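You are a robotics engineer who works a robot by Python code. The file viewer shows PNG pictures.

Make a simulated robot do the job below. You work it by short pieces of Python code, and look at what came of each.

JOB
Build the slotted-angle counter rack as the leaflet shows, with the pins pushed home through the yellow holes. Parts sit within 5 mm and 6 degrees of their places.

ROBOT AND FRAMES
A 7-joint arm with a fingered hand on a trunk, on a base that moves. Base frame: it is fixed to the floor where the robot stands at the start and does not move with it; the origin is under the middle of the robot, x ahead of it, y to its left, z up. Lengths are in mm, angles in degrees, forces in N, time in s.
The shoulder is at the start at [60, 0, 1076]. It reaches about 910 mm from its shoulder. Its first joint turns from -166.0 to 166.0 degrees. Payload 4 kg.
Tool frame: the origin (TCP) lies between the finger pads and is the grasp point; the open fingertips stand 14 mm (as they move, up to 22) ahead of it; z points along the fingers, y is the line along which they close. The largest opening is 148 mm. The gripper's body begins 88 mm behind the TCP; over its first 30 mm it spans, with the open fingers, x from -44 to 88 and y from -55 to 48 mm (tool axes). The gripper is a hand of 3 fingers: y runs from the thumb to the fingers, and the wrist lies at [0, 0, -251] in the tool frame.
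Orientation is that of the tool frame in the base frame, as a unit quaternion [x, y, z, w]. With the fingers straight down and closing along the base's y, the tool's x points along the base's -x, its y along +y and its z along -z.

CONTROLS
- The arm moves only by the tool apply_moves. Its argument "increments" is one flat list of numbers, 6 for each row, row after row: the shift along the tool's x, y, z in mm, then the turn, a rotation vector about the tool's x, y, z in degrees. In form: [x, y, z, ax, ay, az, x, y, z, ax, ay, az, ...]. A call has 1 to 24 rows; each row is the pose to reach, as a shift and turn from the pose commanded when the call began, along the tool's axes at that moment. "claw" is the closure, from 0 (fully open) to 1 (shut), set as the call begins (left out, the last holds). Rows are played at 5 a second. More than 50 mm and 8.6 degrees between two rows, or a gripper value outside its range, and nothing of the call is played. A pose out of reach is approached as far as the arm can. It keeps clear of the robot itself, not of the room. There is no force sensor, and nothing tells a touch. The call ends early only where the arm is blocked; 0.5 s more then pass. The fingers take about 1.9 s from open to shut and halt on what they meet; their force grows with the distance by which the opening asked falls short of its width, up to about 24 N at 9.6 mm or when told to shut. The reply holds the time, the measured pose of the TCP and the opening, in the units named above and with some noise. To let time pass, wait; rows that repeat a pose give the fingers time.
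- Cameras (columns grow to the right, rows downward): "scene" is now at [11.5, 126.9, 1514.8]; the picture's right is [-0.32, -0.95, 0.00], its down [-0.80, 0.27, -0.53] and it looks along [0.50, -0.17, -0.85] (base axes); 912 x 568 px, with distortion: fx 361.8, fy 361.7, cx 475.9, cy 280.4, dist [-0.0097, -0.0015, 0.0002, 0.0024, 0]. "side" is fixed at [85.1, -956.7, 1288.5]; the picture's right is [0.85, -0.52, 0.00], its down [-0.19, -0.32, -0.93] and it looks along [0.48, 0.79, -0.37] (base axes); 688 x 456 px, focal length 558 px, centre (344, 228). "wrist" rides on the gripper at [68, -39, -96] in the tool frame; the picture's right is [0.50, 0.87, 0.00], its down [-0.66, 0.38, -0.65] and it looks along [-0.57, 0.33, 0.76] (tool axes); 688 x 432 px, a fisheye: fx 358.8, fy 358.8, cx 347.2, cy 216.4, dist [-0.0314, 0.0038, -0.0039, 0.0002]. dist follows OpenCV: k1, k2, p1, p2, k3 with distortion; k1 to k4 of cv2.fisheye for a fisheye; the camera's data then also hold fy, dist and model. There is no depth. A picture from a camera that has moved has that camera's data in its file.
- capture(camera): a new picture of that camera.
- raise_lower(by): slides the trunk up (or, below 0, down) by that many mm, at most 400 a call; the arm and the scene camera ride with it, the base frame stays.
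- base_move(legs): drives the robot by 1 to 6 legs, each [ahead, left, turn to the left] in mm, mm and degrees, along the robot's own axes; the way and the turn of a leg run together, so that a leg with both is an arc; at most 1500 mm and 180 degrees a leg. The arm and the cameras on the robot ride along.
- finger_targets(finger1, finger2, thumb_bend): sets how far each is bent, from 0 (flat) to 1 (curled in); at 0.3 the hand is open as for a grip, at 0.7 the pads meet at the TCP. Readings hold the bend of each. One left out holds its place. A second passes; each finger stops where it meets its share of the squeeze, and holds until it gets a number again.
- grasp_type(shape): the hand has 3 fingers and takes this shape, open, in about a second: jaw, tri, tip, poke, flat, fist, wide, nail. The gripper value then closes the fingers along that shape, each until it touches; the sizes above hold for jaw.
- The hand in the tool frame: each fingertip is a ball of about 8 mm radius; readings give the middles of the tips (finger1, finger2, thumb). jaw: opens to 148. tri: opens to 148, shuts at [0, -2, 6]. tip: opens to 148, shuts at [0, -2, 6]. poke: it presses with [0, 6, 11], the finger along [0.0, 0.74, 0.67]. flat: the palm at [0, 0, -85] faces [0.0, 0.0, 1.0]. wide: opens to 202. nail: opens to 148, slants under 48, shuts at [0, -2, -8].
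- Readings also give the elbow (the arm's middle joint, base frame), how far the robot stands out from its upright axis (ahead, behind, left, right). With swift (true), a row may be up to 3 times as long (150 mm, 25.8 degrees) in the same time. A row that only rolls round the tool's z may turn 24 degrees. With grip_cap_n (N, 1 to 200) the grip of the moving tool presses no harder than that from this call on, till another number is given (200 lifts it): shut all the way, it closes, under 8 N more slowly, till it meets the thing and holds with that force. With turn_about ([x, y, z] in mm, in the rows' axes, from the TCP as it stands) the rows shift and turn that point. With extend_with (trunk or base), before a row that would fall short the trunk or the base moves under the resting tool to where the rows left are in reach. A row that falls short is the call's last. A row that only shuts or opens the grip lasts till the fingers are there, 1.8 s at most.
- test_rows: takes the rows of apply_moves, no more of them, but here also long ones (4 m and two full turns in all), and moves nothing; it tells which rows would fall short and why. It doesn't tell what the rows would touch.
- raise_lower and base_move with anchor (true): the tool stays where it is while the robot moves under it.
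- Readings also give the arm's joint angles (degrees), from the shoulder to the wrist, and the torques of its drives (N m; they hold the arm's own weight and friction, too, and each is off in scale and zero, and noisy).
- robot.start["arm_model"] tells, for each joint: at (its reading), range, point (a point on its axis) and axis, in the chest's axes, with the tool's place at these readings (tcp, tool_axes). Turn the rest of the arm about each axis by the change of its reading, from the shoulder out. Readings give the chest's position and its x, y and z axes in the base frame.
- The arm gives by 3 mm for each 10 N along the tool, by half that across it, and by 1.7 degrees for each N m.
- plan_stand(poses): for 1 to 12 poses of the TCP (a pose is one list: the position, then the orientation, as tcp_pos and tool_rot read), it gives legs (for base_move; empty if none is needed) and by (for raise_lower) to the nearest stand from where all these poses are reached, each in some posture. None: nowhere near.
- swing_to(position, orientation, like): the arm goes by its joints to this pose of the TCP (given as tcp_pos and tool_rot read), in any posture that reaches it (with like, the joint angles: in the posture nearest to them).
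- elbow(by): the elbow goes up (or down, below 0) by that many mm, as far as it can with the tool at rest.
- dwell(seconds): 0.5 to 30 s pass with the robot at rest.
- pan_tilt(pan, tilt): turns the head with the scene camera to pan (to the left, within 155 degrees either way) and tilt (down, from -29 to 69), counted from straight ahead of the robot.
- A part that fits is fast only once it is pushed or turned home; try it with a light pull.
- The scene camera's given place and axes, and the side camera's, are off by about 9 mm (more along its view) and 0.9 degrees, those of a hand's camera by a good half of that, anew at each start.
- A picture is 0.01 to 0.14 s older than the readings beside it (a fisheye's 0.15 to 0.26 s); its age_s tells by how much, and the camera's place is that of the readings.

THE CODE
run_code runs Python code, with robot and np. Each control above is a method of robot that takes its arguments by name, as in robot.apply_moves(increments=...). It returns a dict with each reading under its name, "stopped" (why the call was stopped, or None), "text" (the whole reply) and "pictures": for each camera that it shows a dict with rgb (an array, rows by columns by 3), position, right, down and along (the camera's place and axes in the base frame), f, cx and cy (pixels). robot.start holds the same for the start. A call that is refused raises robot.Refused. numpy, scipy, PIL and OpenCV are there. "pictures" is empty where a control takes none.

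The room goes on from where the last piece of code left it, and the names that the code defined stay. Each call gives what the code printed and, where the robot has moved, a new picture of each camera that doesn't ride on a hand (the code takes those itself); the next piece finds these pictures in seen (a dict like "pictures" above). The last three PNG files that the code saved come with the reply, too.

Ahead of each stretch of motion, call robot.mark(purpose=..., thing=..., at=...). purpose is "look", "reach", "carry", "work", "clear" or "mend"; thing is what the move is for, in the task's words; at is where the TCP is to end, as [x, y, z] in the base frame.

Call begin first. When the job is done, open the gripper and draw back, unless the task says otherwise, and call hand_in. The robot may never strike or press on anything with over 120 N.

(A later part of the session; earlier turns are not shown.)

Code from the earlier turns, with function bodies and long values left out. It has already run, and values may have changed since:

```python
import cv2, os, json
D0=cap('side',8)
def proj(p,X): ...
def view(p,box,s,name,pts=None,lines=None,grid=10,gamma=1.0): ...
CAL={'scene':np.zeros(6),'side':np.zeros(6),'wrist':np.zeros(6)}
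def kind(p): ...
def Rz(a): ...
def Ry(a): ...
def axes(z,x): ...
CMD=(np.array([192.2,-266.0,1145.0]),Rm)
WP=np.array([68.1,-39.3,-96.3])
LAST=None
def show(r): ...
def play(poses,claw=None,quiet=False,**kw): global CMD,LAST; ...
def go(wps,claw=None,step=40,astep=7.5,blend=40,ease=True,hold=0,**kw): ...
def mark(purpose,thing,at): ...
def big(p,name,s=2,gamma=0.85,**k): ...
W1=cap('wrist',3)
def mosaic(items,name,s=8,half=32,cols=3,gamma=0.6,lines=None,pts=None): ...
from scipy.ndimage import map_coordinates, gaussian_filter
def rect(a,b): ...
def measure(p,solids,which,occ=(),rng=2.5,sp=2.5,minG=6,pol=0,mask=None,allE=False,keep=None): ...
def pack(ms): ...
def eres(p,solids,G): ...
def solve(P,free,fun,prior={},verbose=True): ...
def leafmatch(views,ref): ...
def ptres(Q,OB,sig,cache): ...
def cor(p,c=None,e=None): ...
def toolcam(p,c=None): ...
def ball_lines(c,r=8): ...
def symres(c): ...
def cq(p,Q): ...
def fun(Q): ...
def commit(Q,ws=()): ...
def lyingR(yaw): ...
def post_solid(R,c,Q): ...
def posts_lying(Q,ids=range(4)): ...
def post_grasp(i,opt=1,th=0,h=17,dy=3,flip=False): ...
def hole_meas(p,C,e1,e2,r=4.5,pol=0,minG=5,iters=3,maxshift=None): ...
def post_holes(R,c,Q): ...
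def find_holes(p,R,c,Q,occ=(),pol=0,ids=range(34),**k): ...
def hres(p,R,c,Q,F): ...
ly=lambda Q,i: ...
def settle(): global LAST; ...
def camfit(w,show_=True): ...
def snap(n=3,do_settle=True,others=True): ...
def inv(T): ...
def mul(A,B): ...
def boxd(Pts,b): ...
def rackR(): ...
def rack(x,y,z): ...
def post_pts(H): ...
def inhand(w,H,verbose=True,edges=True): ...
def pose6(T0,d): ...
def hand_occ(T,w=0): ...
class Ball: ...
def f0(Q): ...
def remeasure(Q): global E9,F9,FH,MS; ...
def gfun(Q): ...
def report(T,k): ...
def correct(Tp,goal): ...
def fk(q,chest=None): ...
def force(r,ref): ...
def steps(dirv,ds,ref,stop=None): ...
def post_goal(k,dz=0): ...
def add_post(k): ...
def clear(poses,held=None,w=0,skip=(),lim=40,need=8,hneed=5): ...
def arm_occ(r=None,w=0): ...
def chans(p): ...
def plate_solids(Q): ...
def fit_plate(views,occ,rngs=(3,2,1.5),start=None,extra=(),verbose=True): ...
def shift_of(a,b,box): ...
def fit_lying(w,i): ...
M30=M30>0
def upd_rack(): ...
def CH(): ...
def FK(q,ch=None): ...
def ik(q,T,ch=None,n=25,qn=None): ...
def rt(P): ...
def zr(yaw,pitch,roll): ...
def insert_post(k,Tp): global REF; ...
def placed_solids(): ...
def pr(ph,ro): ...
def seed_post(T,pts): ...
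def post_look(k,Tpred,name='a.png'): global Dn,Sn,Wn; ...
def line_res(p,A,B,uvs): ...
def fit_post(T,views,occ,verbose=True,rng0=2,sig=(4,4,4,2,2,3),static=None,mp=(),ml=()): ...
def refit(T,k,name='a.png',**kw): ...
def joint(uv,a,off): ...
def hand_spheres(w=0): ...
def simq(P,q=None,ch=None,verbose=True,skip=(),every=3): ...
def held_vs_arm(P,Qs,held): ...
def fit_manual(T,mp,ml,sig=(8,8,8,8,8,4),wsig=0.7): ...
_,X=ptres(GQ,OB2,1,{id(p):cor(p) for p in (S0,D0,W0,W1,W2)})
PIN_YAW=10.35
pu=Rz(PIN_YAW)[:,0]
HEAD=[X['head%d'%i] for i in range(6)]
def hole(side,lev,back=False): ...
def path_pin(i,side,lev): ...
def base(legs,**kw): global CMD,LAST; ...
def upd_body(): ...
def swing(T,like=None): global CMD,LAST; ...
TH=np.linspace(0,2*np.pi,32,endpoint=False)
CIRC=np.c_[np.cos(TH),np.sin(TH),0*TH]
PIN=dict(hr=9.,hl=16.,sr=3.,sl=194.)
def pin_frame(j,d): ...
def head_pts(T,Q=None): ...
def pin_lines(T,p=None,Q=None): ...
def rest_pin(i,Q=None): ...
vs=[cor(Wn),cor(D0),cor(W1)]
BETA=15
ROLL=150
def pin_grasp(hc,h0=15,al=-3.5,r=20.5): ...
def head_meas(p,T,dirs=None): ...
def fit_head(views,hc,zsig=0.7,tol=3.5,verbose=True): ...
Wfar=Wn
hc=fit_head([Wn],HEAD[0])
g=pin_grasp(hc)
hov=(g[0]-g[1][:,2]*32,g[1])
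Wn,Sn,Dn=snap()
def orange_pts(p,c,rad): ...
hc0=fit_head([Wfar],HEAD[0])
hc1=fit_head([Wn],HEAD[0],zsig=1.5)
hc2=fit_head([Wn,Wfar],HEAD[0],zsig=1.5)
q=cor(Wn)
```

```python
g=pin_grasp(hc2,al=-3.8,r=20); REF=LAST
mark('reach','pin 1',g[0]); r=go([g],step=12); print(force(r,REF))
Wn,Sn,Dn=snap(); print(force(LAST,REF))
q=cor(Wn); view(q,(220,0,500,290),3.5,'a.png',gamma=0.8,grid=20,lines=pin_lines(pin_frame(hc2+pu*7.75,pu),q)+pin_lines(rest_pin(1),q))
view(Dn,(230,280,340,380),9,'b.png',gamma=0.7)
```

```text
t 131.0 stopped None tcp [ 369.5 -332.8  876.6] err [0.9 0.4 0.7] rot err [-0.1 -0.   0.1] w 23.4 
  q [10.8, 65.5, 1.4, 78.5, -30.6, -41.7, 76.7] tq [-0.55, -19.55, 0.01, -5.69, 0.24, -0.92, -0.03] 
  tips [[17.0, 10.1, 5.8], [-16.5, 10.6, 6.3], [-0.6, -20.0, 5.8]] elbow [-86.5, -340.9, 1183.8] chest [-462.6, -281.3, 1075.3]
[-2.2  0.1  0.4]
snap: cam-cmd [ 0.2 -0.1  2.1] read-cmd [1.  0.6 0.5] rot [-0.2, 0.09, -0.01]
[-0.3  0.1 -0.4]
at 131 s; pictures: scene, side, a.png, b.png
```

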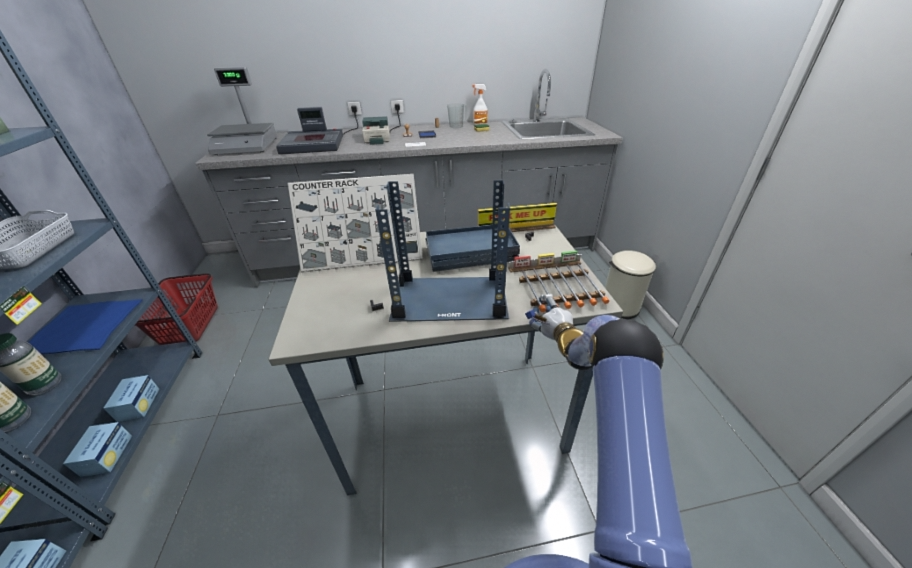

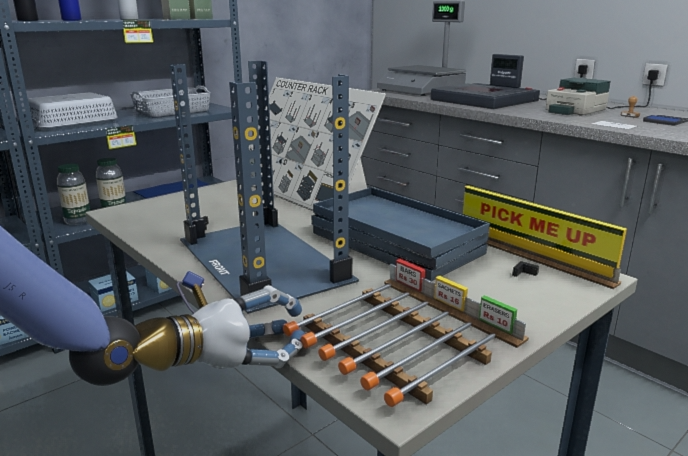

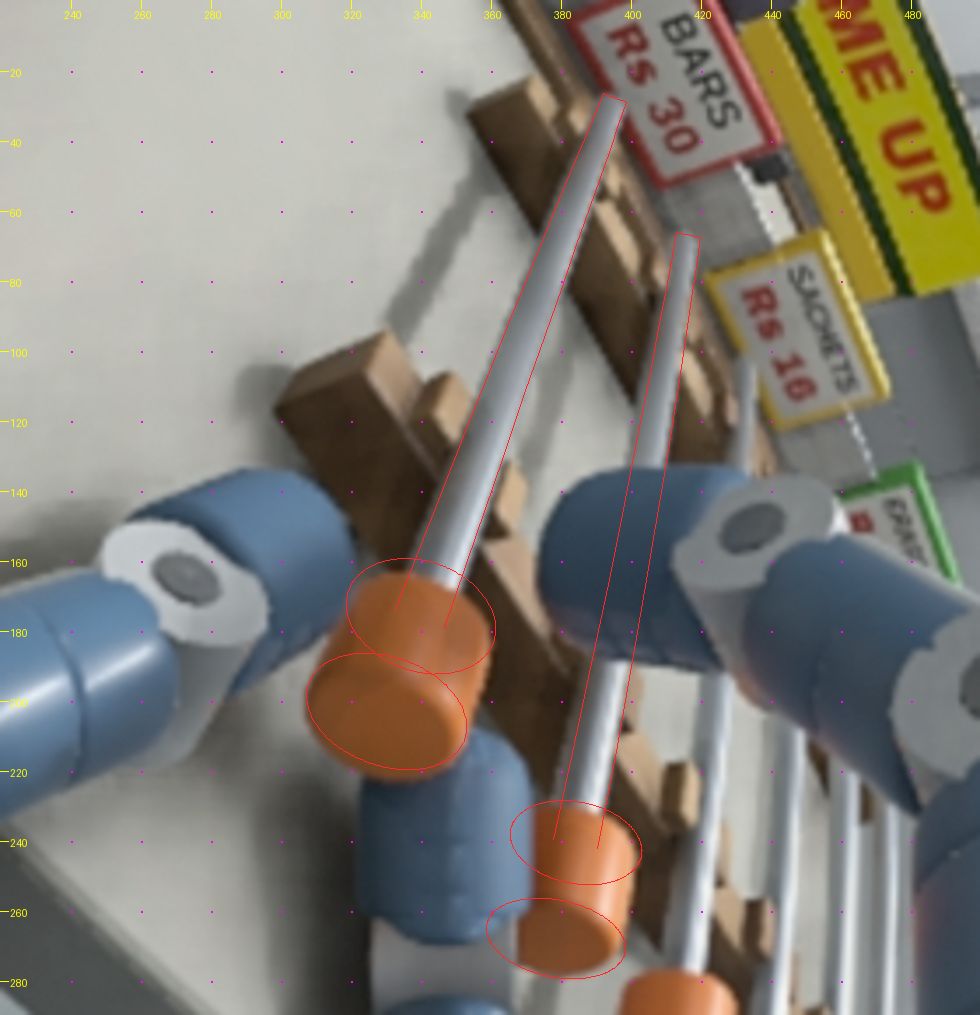

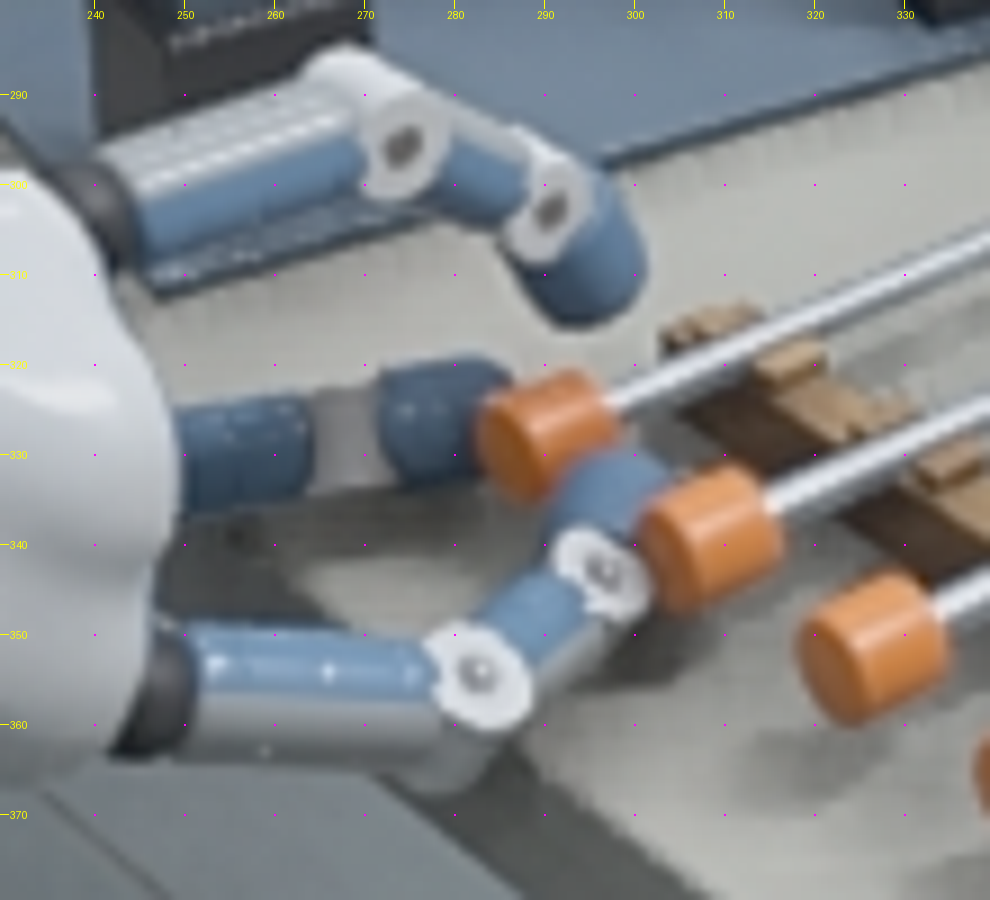

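```python
r=play([CMD],claw=1.0); print(force(r,REF),r['bend'])
Wn,Sn,Dn=snap(); print(force(LAST,REF)); show(LAST)
q=cor(Wn); view(q,(220,0,500,290),3.5,'a.png',gamma=0.8,grid=20,lines=pin_lines(pin_frame(hc2+pu*7.75,pu),q))
view(Dn,(240,270,400,370),7,'b.png',gamma=0.7)
```

```text
t 132.4 stopped None tcp [ 369.7 -332.7  876.5] err [1.1 0.5 0.6] rot err [-0.1 -0.   0.1] w 14.8 
  q [10.7, 65.5, 1.4, 78.5, -30.5, -41.7, 76.6] tq [-0.29, -19.97, -0.06, -5.54, 0.16, -0.91, 0.03] 
  tips [[9.3, 4.8, 7.3], [-16.5, 10.6, 6.3], [-0.4, -17.9, 6.1]] elbow [-90.4, -342.9, 1182.4] chest [-462.7, -281.3, 1075.3]
[-0.5  0.3 -0.3] [0.68, 0.64, 0.65]
snap: cam-cmd [ 0.3 -0.1  2.3] read-cmd [1.1 0.5 0.8] rot [-0.2, 0.04, -0.01]
[-1.4  0.2  1.2]
t 132.9 stopped None tcp [ 369.7 -332.7  876.7] err [1.1 0.5 0.8] rot err [-0.1 -0.   0.1] w 14.8 
  q [10.7, 65.5, 1.4, 78.5, -30.5, -41.7, 76.6] tq [-0.2, -18.61, -0.07, -5.28, 0.14, -0.7, -0.01] 
  tips [[7.0, 2.7, 5.2], [-15.1, 8.8, 5.3], [0.0, -13.3, 4.8]] elbow [-90.4, -342.9, 1182.4] chest [-462.8, -281.3, 1075.3]
at 133 s; pictures: scene, side, a.png, b.png
```

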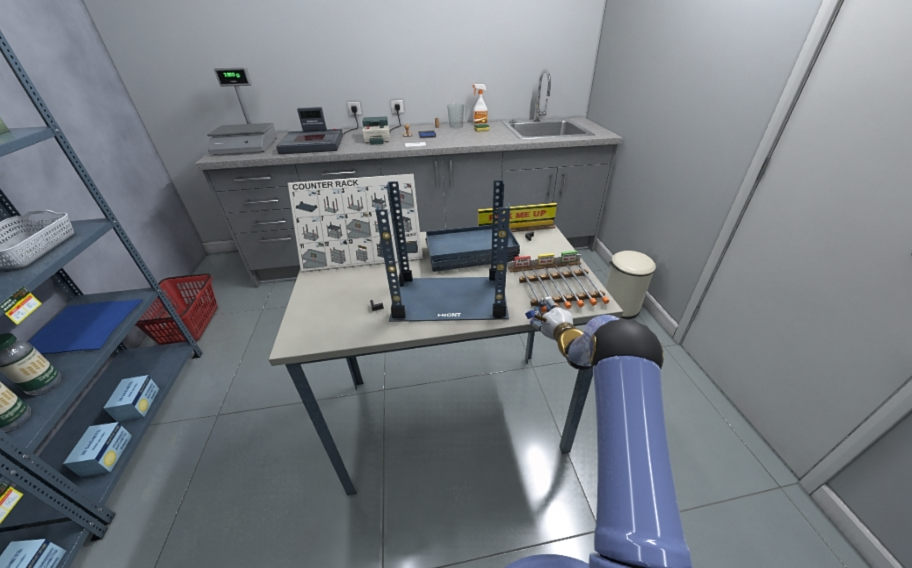

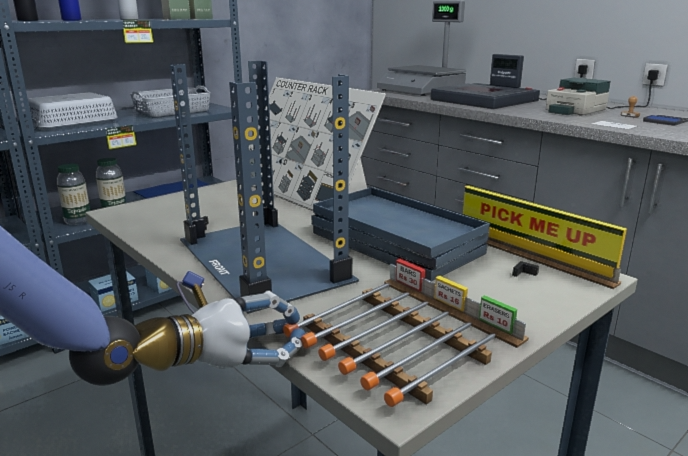

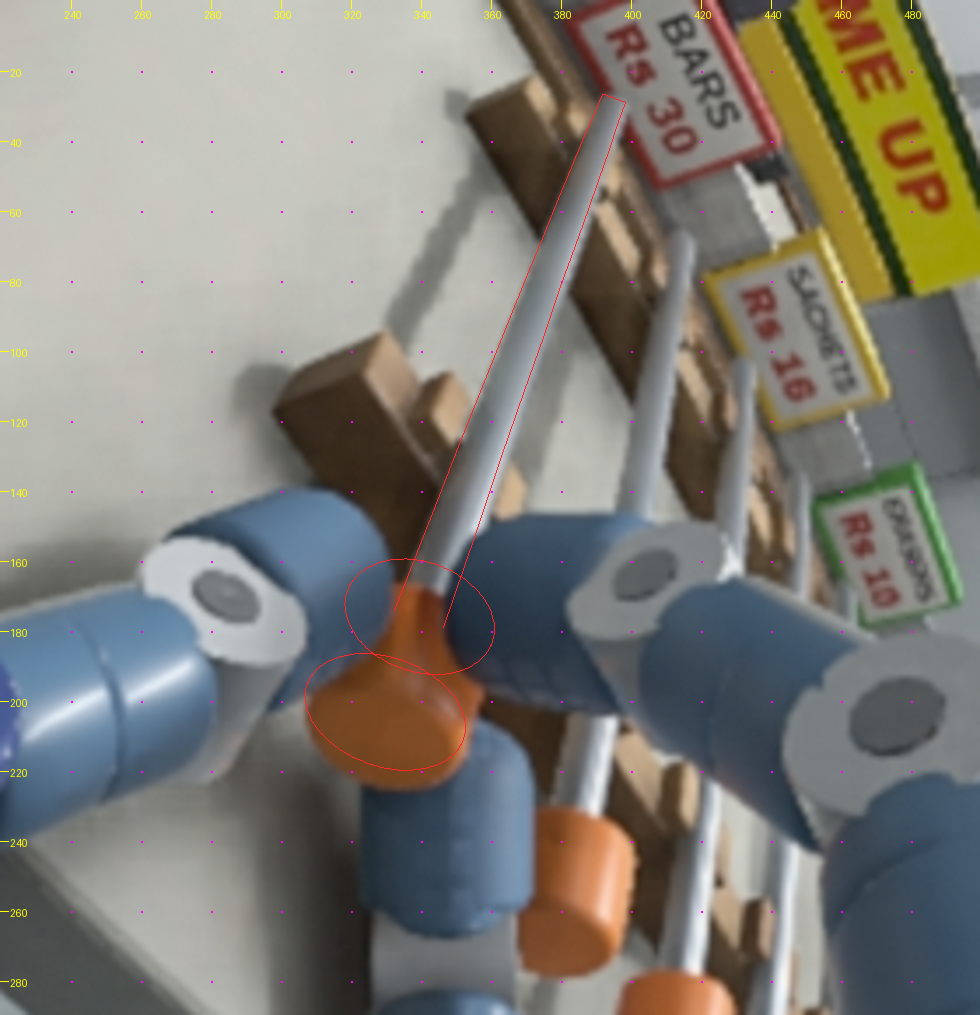

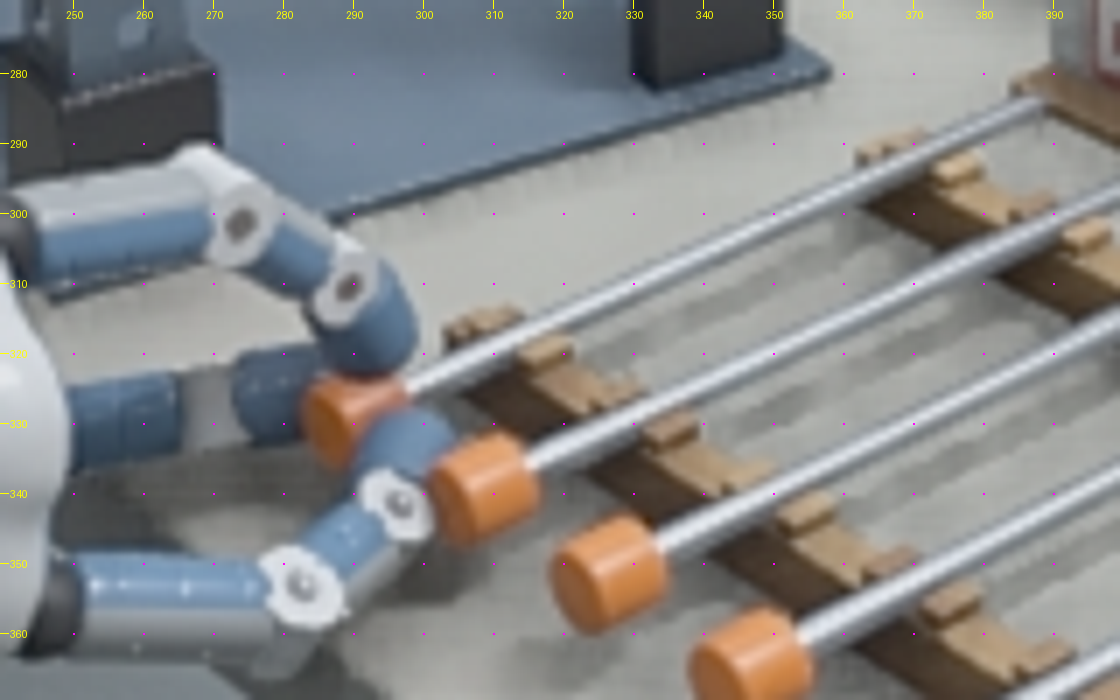

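```python
mark('carry','pin 1',CMD[0]+[0,0,35]); Tg=CMD
r=go([(CMD[0]+[0,0,35],CMD[1])],step=12)
Wn,Sn,Dn=snap(); show(LAST)
HP=mul(inv(Tg),pin_frame(hc2+pu*6,pu)); T=mul(CMD,HP)
q=cor(Wn); view(q,(220,0,500,290),3.5,'a.png',gamma=0.8,grid=20,lines=pin_lines(T,q))
view(cor(Dn),(240,240,400,350),7,'b.png',gamma=0.7,lines=pin_lines(T,cor(Dn)))
```

```text
t 134.4 stopped None tcp [ 369.6 -331.4  912. ] err [1.  1.8 1.1] rot err [-0.   0.1  0.2] w 15.2 
  q [10.3, 60.7, 0.7, 80.8, -31.9, -39.7, 79.1] tq [-0.13, -19.53, 0.33, -6.44, 0.16, -1.07, 0.04] 
  tips [[4.1, 3.2, 4.1], [-15.1, 8.8, 5.3], [0.1, -13.1, 3.7]] elbow [-96.4, -340.0, 1206.9] chest [-462.2, -280.3, 1075.5]
snap: cam-cmd [-1.5  0.8  1.1] read-cmd [1.  1.8 1. ] rot [-0.16, 0.19, 0.13]
t 134.9 stopped None tcp [ 369.6 -331.4  911.9] err [1.  1.8 1. ] rot err [-0.   0.1  0.2] w 15.2 
  q [10.3, 60.7, 0.7, 80.8, -31.9, -39.7, 79.1] tq [-0.45, -19.96, 0.05, -6.15, 0.25, -1.1, 0.0] 
  tips [[4.1, 3.2, 4.1], [-15.1, 8.8, 5.3], [0.1, -13.1, 3.7]] elbow [-96.4, -340.0, 1206.9] chest [-462.3, -280.3, 1075.5]
at 135 s; pictures: scene, side, a.png, b.png
```

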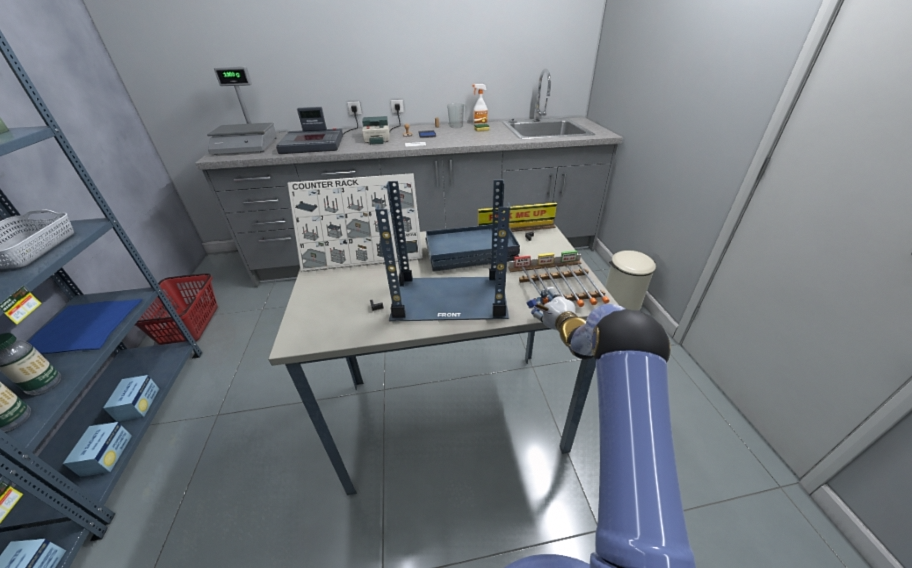

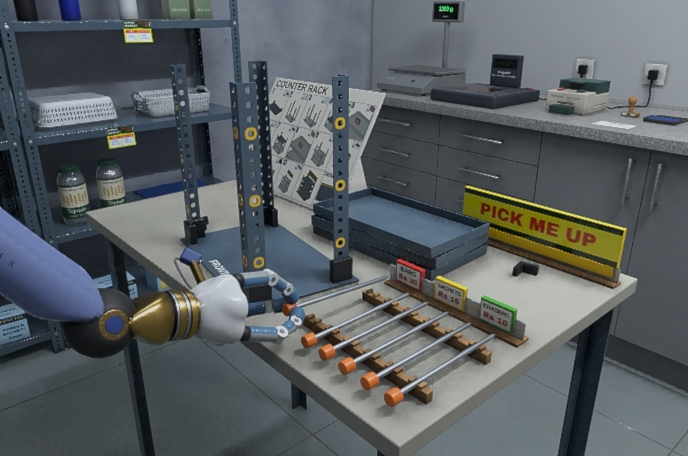

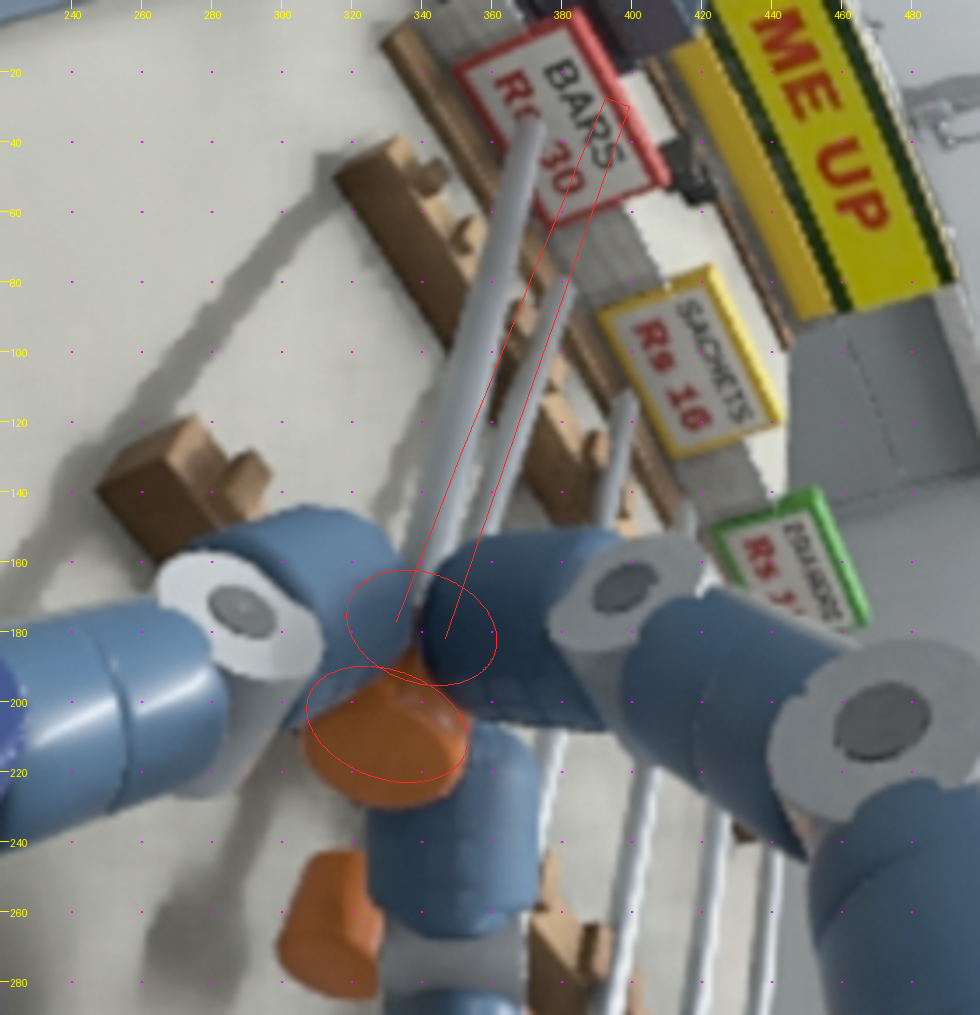

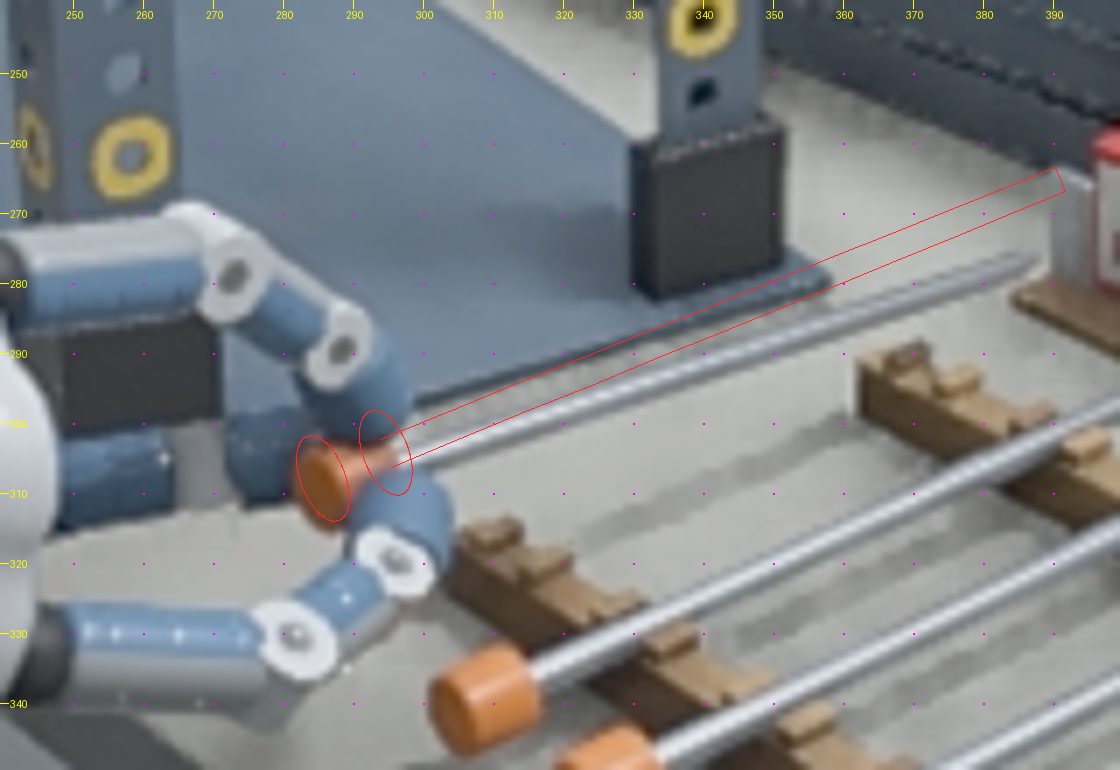

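```python
mosaic([(Wn,(370,40)),(Dn,(380,278)),(Dn,(291,307))],'a.png',s=15,half=16,gamma=0.8)
def shaft_meas(p,T,z0=25,z1=185,rng=4,tiprng=None,occ=()):
    "Hough over paired edges; returns two image points on the centre line (at z0,z1) and score"
    im=gaussian_filter(p.get('raw',p)['rgb'].astype(float),(.5,.5,0)); d=T[1][:,2]; zs=np.linspace(z0,z1,40); X=T[0]+np.outer(zs,d); uv=proj(p,X)
    n3=np.cross(d,T[0]-p['position']); n3/=np.linalg.norm(n3); nn=proj(p,X+n3)-uv; tg=proj(p,X+d)-uv; tg/=np.linalg.norm(tg,axis=1)[:,None]; nrm=np.c_[tg[:,1],-tg[:,0]]
    sc=np.sum(nn*nrm,1); nrm*=np.sign(sc)[:,None]; sc=abs(sc); ok=np.ones(len(zs),bool); dist=np.linalg.norm(X-p['position'],axis=1)
    for s in occ: ok&=s.hit(p['position'],(X-p['position'])/dist[:,None])>dist-3
    mk=p.get('raw',p).get('mask'); H_,W_=im.shape[:2]; ok&=(uv[:,1]>1)&(uv[:,1]<H_-2)&(uv[:,0]>1)&(uv[:,0]<W_-2)
    tiprng=tiprng or rng; offs=np.arange(-max(rng,tiprng)-4,max(rng,tiprng)+4.01,0.1); Gm=[]
    for k in range(len(zs)):
        S_=uv[k]+np.outer(offs*sc[k],nrm[k]); f=lambda e:np.stack([map_coordinates(im[...,c],[(S_+e*nrm[k])[:,1],(S_+e*nrm[k])[:,0]],order=1,mode='nearest') for c in range(3)],1)
        g=np.sqrt(np.linalg.norm(f(.6)-f(-.6),axis=1)); w=int(round(PIN['sr']/0.1)); Gm.append(np.r_[np.zeros(w),(g[:-2*w]+g[2*w:]+np.minimum(g[:-2*w],g[2*w:])),np.zeros(w)]*ok[k])
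    Gm=np.array(Gm); t=(zs-z0)/(z1-z0); A=np.arange(-rng,rng+.01,.1); B=np.arange(-tiprng,tiprng+.01,.1)
    idx=np.round(((A[:,None,None]*(1-t)+B[None,:,None]*t)-offs[0])/.1).astype(int); Sc=Gm[np.arange(len(zs)),idx].sum(2)/max(ok.sum(),1); i,j=np.unravel_index(Sc.argmax(),Sc.shape)
    ks=np.nonzero(ok)[0]; ks=ks[[0,-1]]; o=A[i]*(1-t[ks])+B[j]*t[ks]
    return proj(p,X[ks]+np.outer(o,n3)),(round(A[i],1),round(B[j],1),round(Sc.max(),1),int(ok.sum()))
```

```text
at 135 s; pictures: a.png
```

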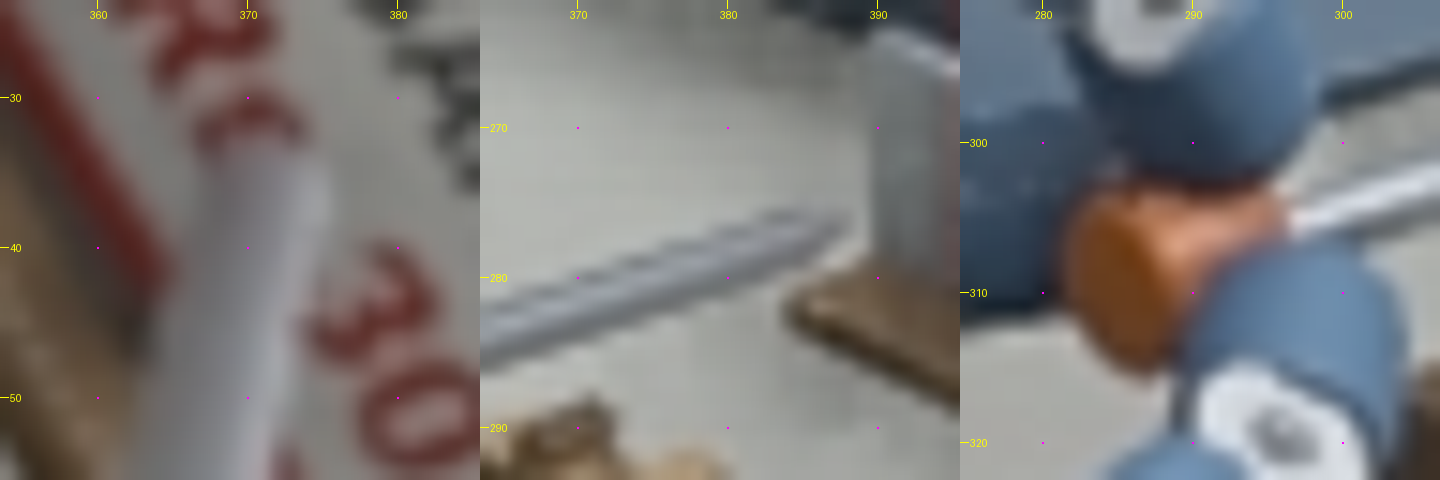

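```python
import inspect
names=[k for k,v in globals().items() if callable(v) and getattr(v,'__module__',None) in (None,'__main__',__name__) and not k.startswith('_')]
big(Wn,'a.png',s=2); big(Dn,'b.png',s=2); big(Sn,'c.png',s=1.6)
```

```text
at 135 s; pictures: a.png, b.png, c.png
```

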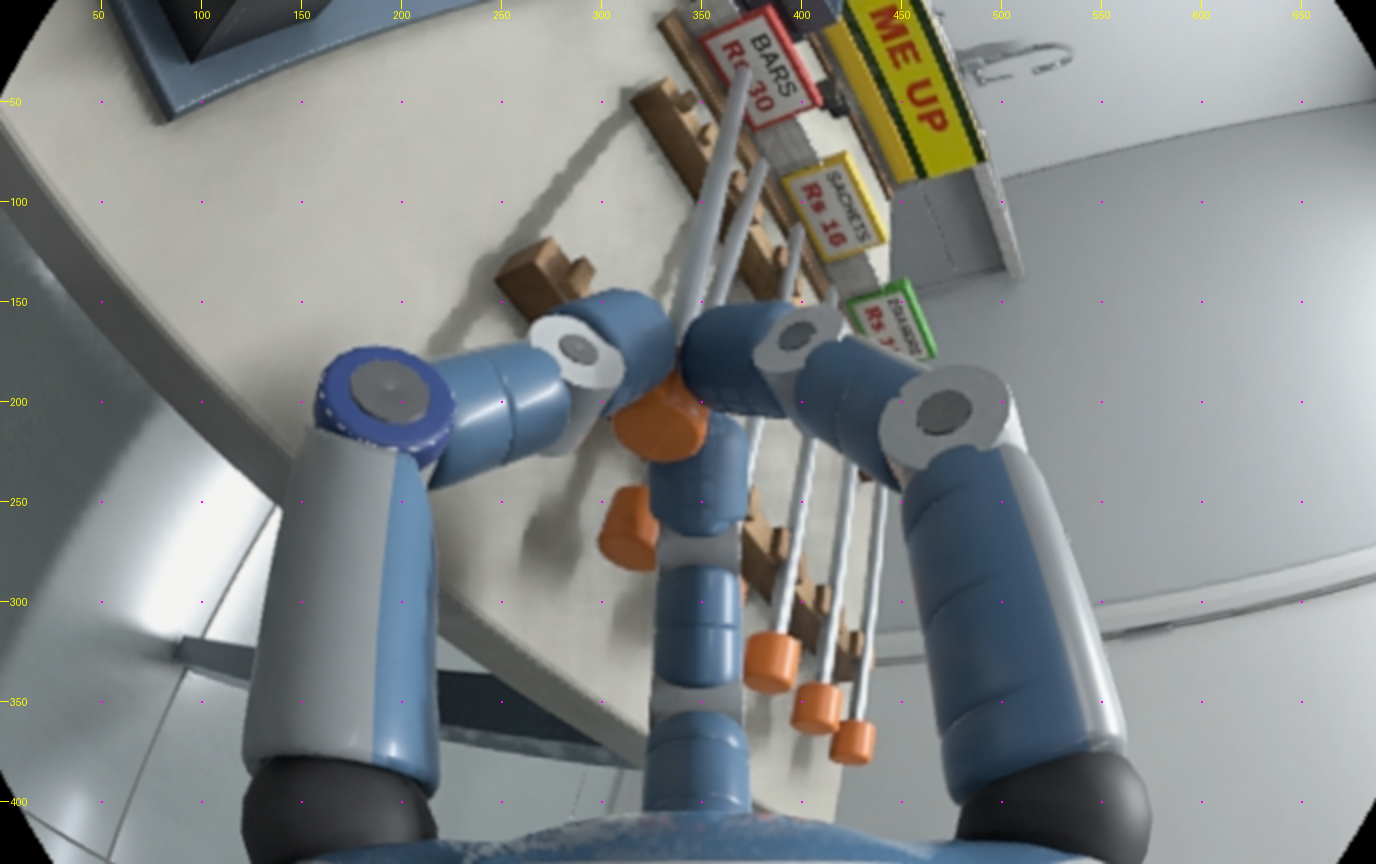

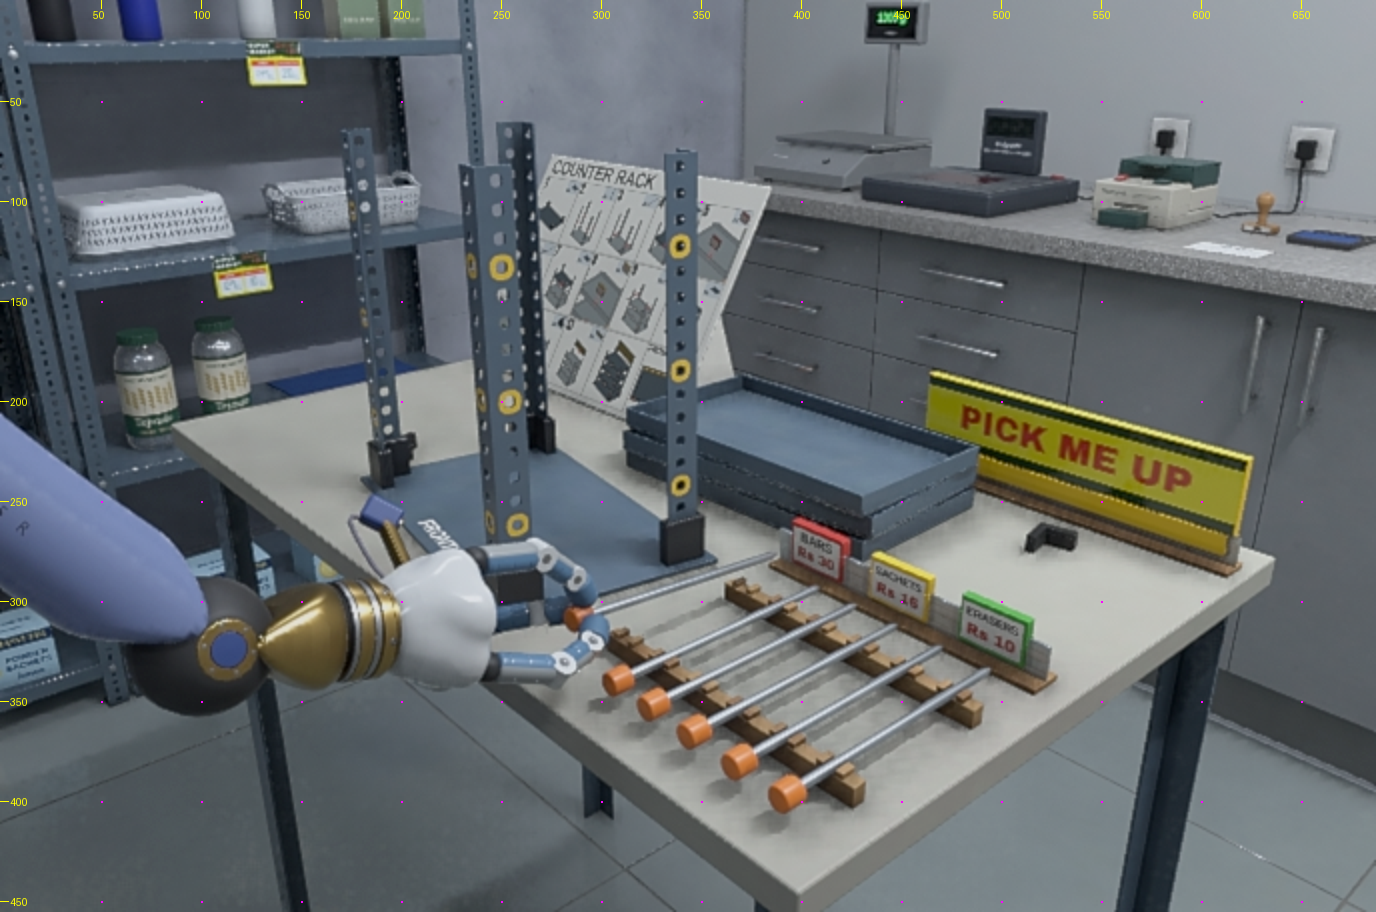

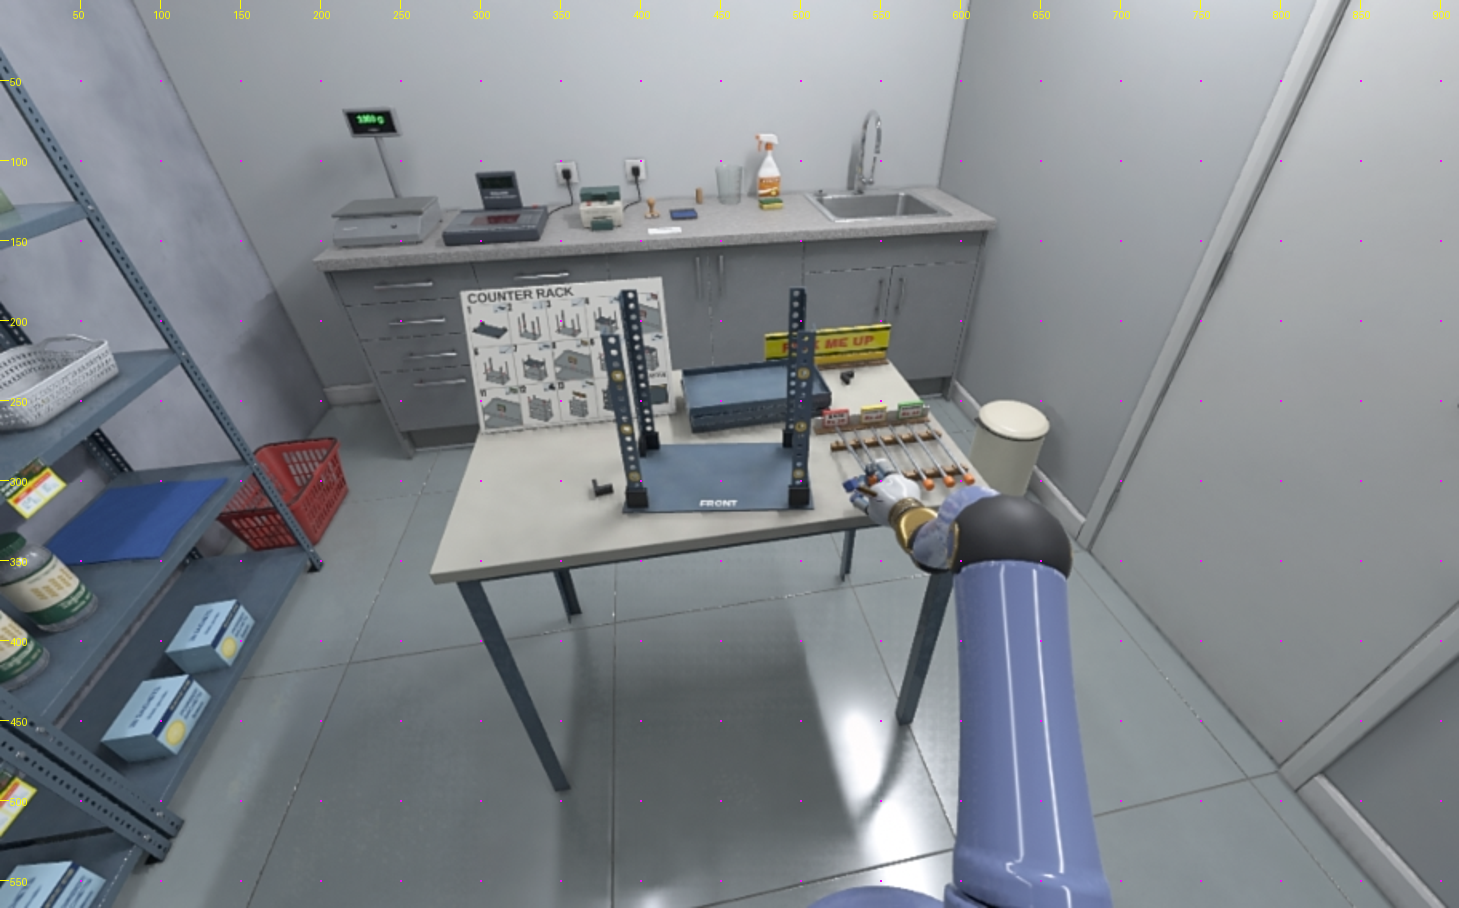

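```python
def pinT(Q,T0):
    d=T0[1]@np.array([np.tan(np.radians(Q['a'][0])),np.tan(np.radians(Q['a'][1])),1.]); return pin_frame(T0[0]+T0[1]@Q['j'],d)
def fit_pin(T0,lines=(),tips=(),pts=(),jsig=(2,2,2),asig=8,verbose=True):
    "lines: (p,uvs,sig) on the centre line; tips: (p,uv,sig) centre of the round cap; pts:(p,z,uv,sig)"
    Q={'j':np.zeros(3),'a':np.zeros(2)}
    def f(Q):
        T=pinT(Q,T0); d=T[1][:,2]
        return np.concatenate([line_res(cor(p),T[0],T[0]+d*194,uv)/s for p,uv,s in lines]+[(proj(cor(p),T[0]+d*(PIN['sl']-3))[0]-uv)/s for p,uv,s in tips]+[(proj(cor(p),T[0]+d*z)[0]-uv)/s for p,z,uv,s in pts])
    Q=solve(Q,['j','a'],f,prior={'j':(0,np.array(jsig,float)),'a':(0,asig)},verbose=verbose)
    if verbose: print('  res',np.round(f(Q),1).tolist())
    return pinT(Q,T0)
T0=mul(CMD,HP); T0=pin_frame(T0[0],Rz(10.35)@Ry(6)@[1,0,0])
T1=fit_pin(T0,tips=[(Wn,(371.3,36.3),0.7)],pts=[(Dn,194,(388,276.2),0.5),(Dn,-15,(285.3,309.3),1)],lines=[(Dn,[(297,305)],1)])
def pin_lines_meas(T,views,rng=3,occ=(),z0=25,z1=185,tiprng=None):
    out=[]
    for p in views:
        uv,info=shaft_meas(cor(p),T,z0=z0,z1=z1,rng=rng,occ=occ,tiprng=tiprng); print(kind(p),info,np.round(uv,1).tolist()); out.append((p,uv,0.5 if kind(p)=='wrist' else 0.3))
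    return out
Ls=pin_lines_meas(T1,[Wn,Dn])
T1=fit_pin(T1,lines=Ls,tips=[(Wn,(371.3,36.3),0.7)],pts=[(Dn,194,(388,276.2),0.5),(Dn,-15,(285.3,309.3),1)])
print(T1[0],np.round(T1[1][:,2],4), np.degrees(np.arcsin(T1[1][2,2])), np.degrees(np.arctan2(T1[1][1,2],T1[1][0,2])))
print(mul(inv(CMD),T1))
view(cor(Wn),(280,20,420,250),5,'a.png',lines=pin_lines(T1,cor(Wn)))
view(cor(Dn),(270,260,400,330),10,'b.png',lines=pin_lines(T1,cor(Dn)))
```

```text
n 12 rms 0.47
   j [-2.05, 0.49, -1.16] +- [1.15, 1.44, 0.88]
   a [0.35, -1.23] +- [0.37, 0.45]
  res [0.0, 0.3, -0.4, 0.0, 0.6, 0.2, -0.8]
wrist (np.float64(0.1), np.float64(0.0), np.float64(14.1), 40) [[344.0, 147.5], [371.0, 38.1]]
side (np.float64(-2.2), np.float64(0.5), np.float64(21.4), 40) [[308.3, 303.0], [384.1, 277.4]]
n 15 rms 0.53
   j [-1.59, 1.57, -0.34] +- [0.38, 0.46, 0.84]
   a [0.54, -0.52] +- [0.16, 0.19]
  res [0.1, -0.1, 0.8, -0.6, 0.5, -0.6, -0.4, 0.3, 0.7, 0.9]
[ 379.9 -333.3  900.8] [ 1.   0.2 -0.1] -5.104323936456193 12.106644897466857
(array([-7. , -1.6, 13.4]), array([[ 0.9, -0.5,  0.2],
       [ 0.5,  0.9,  0.1],
       [-0.2,  0. ,  1. ]]))
at 135 s; pictures: a.png, b.png
```

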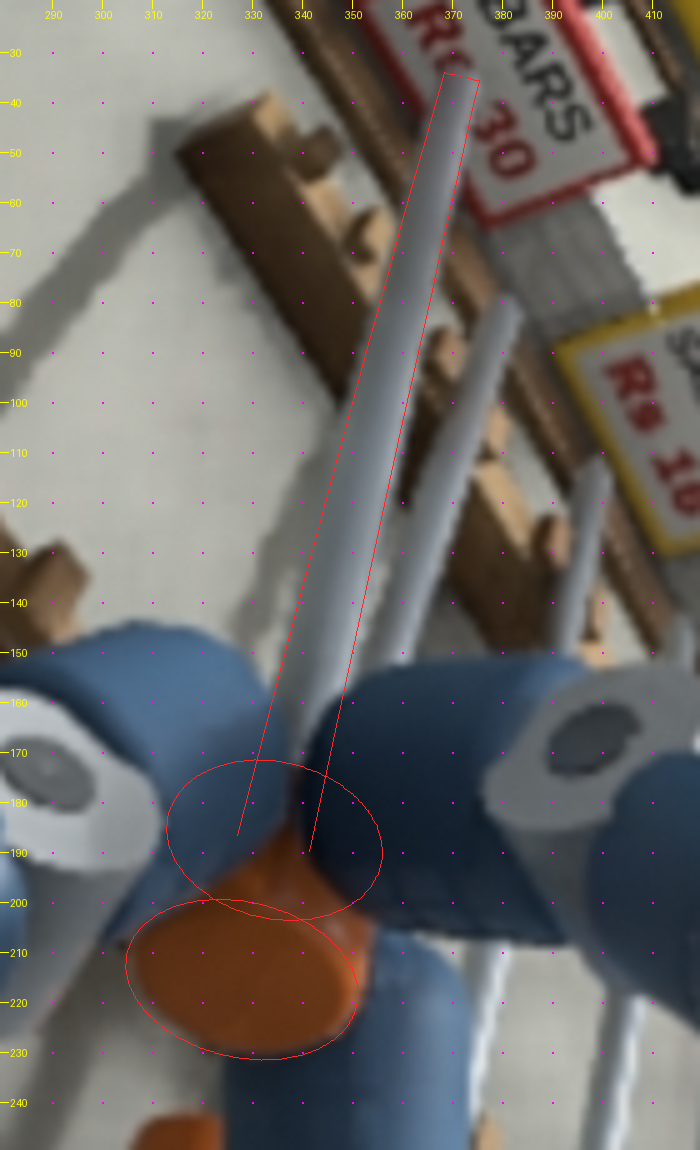

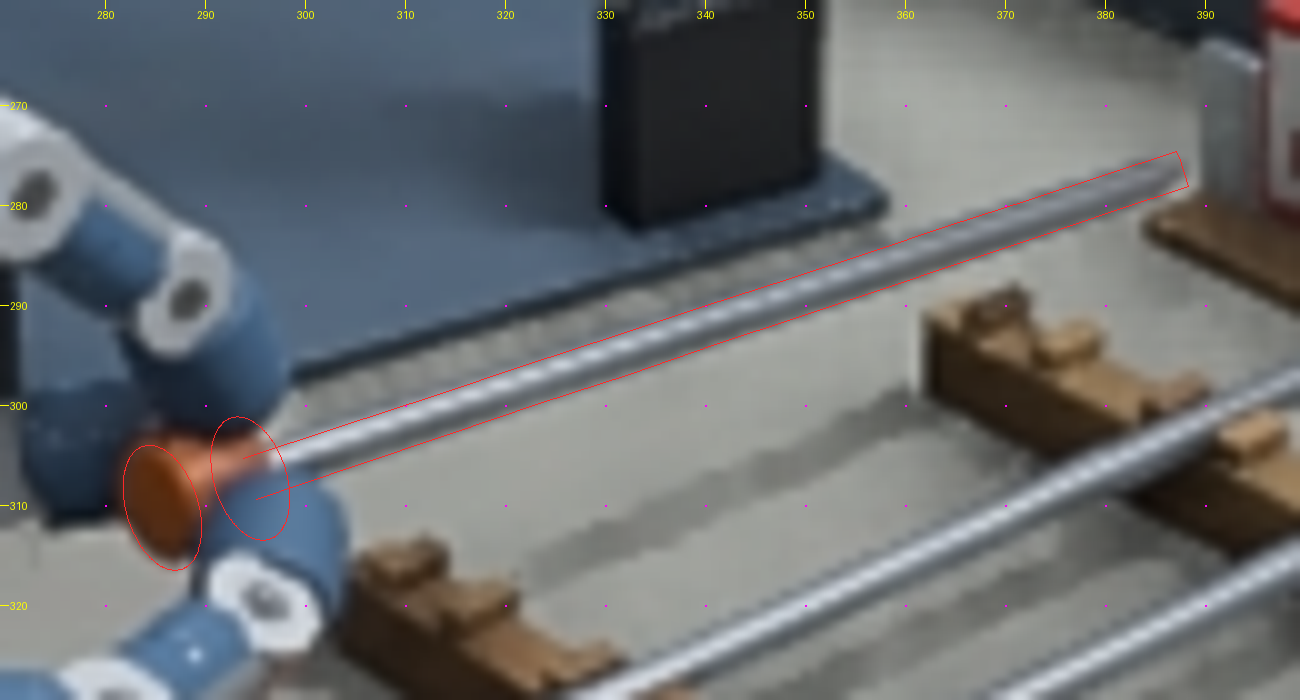

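```python
w=cor(Wn); print(w['f'],w['cx'],w['cy'],(w['position']-CMD[0])@CMD[1],CAL, WP)
rc=T1[0]-T1[1][:,2]*15.5; print(np.linalg.norm(rc-w['position']),(rc-CMD[0])@CMD[1]); print(Wn['tips'], (Wn['tips']-CMD[0])@CMD[1] if abs(Wn['tips']).max()>200 else '')
print(LAST['text'])
view(cor(Dn),(270,280,330,330),18,'b.png')
```

```text
358.8 347.2 216.4 [  71.2  -40.9 -103.3] {'scene': array([  0.3,  -7.9, -20.3,  -0.5,   0.3,   0.1]), 'side': array([ 1.1, -2.2, -2.2,  0.2, -0.4, -0.2]), 'wrist': array([-0.1,  2.5, -6.9, -0.5,  0.1, -0. ])} [ 68.1 -39.3 -96.3]
135.1867547418479 [-9.5 -2.5 -1.9]
[[  4.1   3.2   4.1]
 [-15.1   8.8   5.3]
 [  0.1 -13.1   3.7]] 
clock: 134.9
tcp_pos: [369.6, -331.4, 911.9]
tool_rot: [0.745, 0.275, 0.599, 0.103]
gripper_width: 15.2
shape: jaw
bend: [0.71, 0.66, 0.66]
fingertips: [[4.1, 3.2, 4.1], [-15.1, 8.8, 5.3], [0.1, -13.1, 3.7]]
joint angles: [10.3, 60.7, 0.7, 80.8, -31.9, -39.7, 79.1]
joint torques: [-0.45, -19.96, 0.05, -6.15, 0.25, -1.1, 0.0]
elbow: [-96.4, -340.0, 1206.9]
trunk travel left (down, up): [-510.0, 80.0]
robot x, y, heading: [-463.6, -282.0, -0.3]
stands out: [850.0, 326.0, 329.0, 287.0]
chest position: [-462.3, -280.3, 1075.5]
chest axes: [[1.0, -0.0045, -0.0002], [0.0045, 1.0, 0.0], [0.0002, 0.0, 1.0]]
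head pan, tilt: [0.1, 35.9]
at 135 s; pictures: b.png
```

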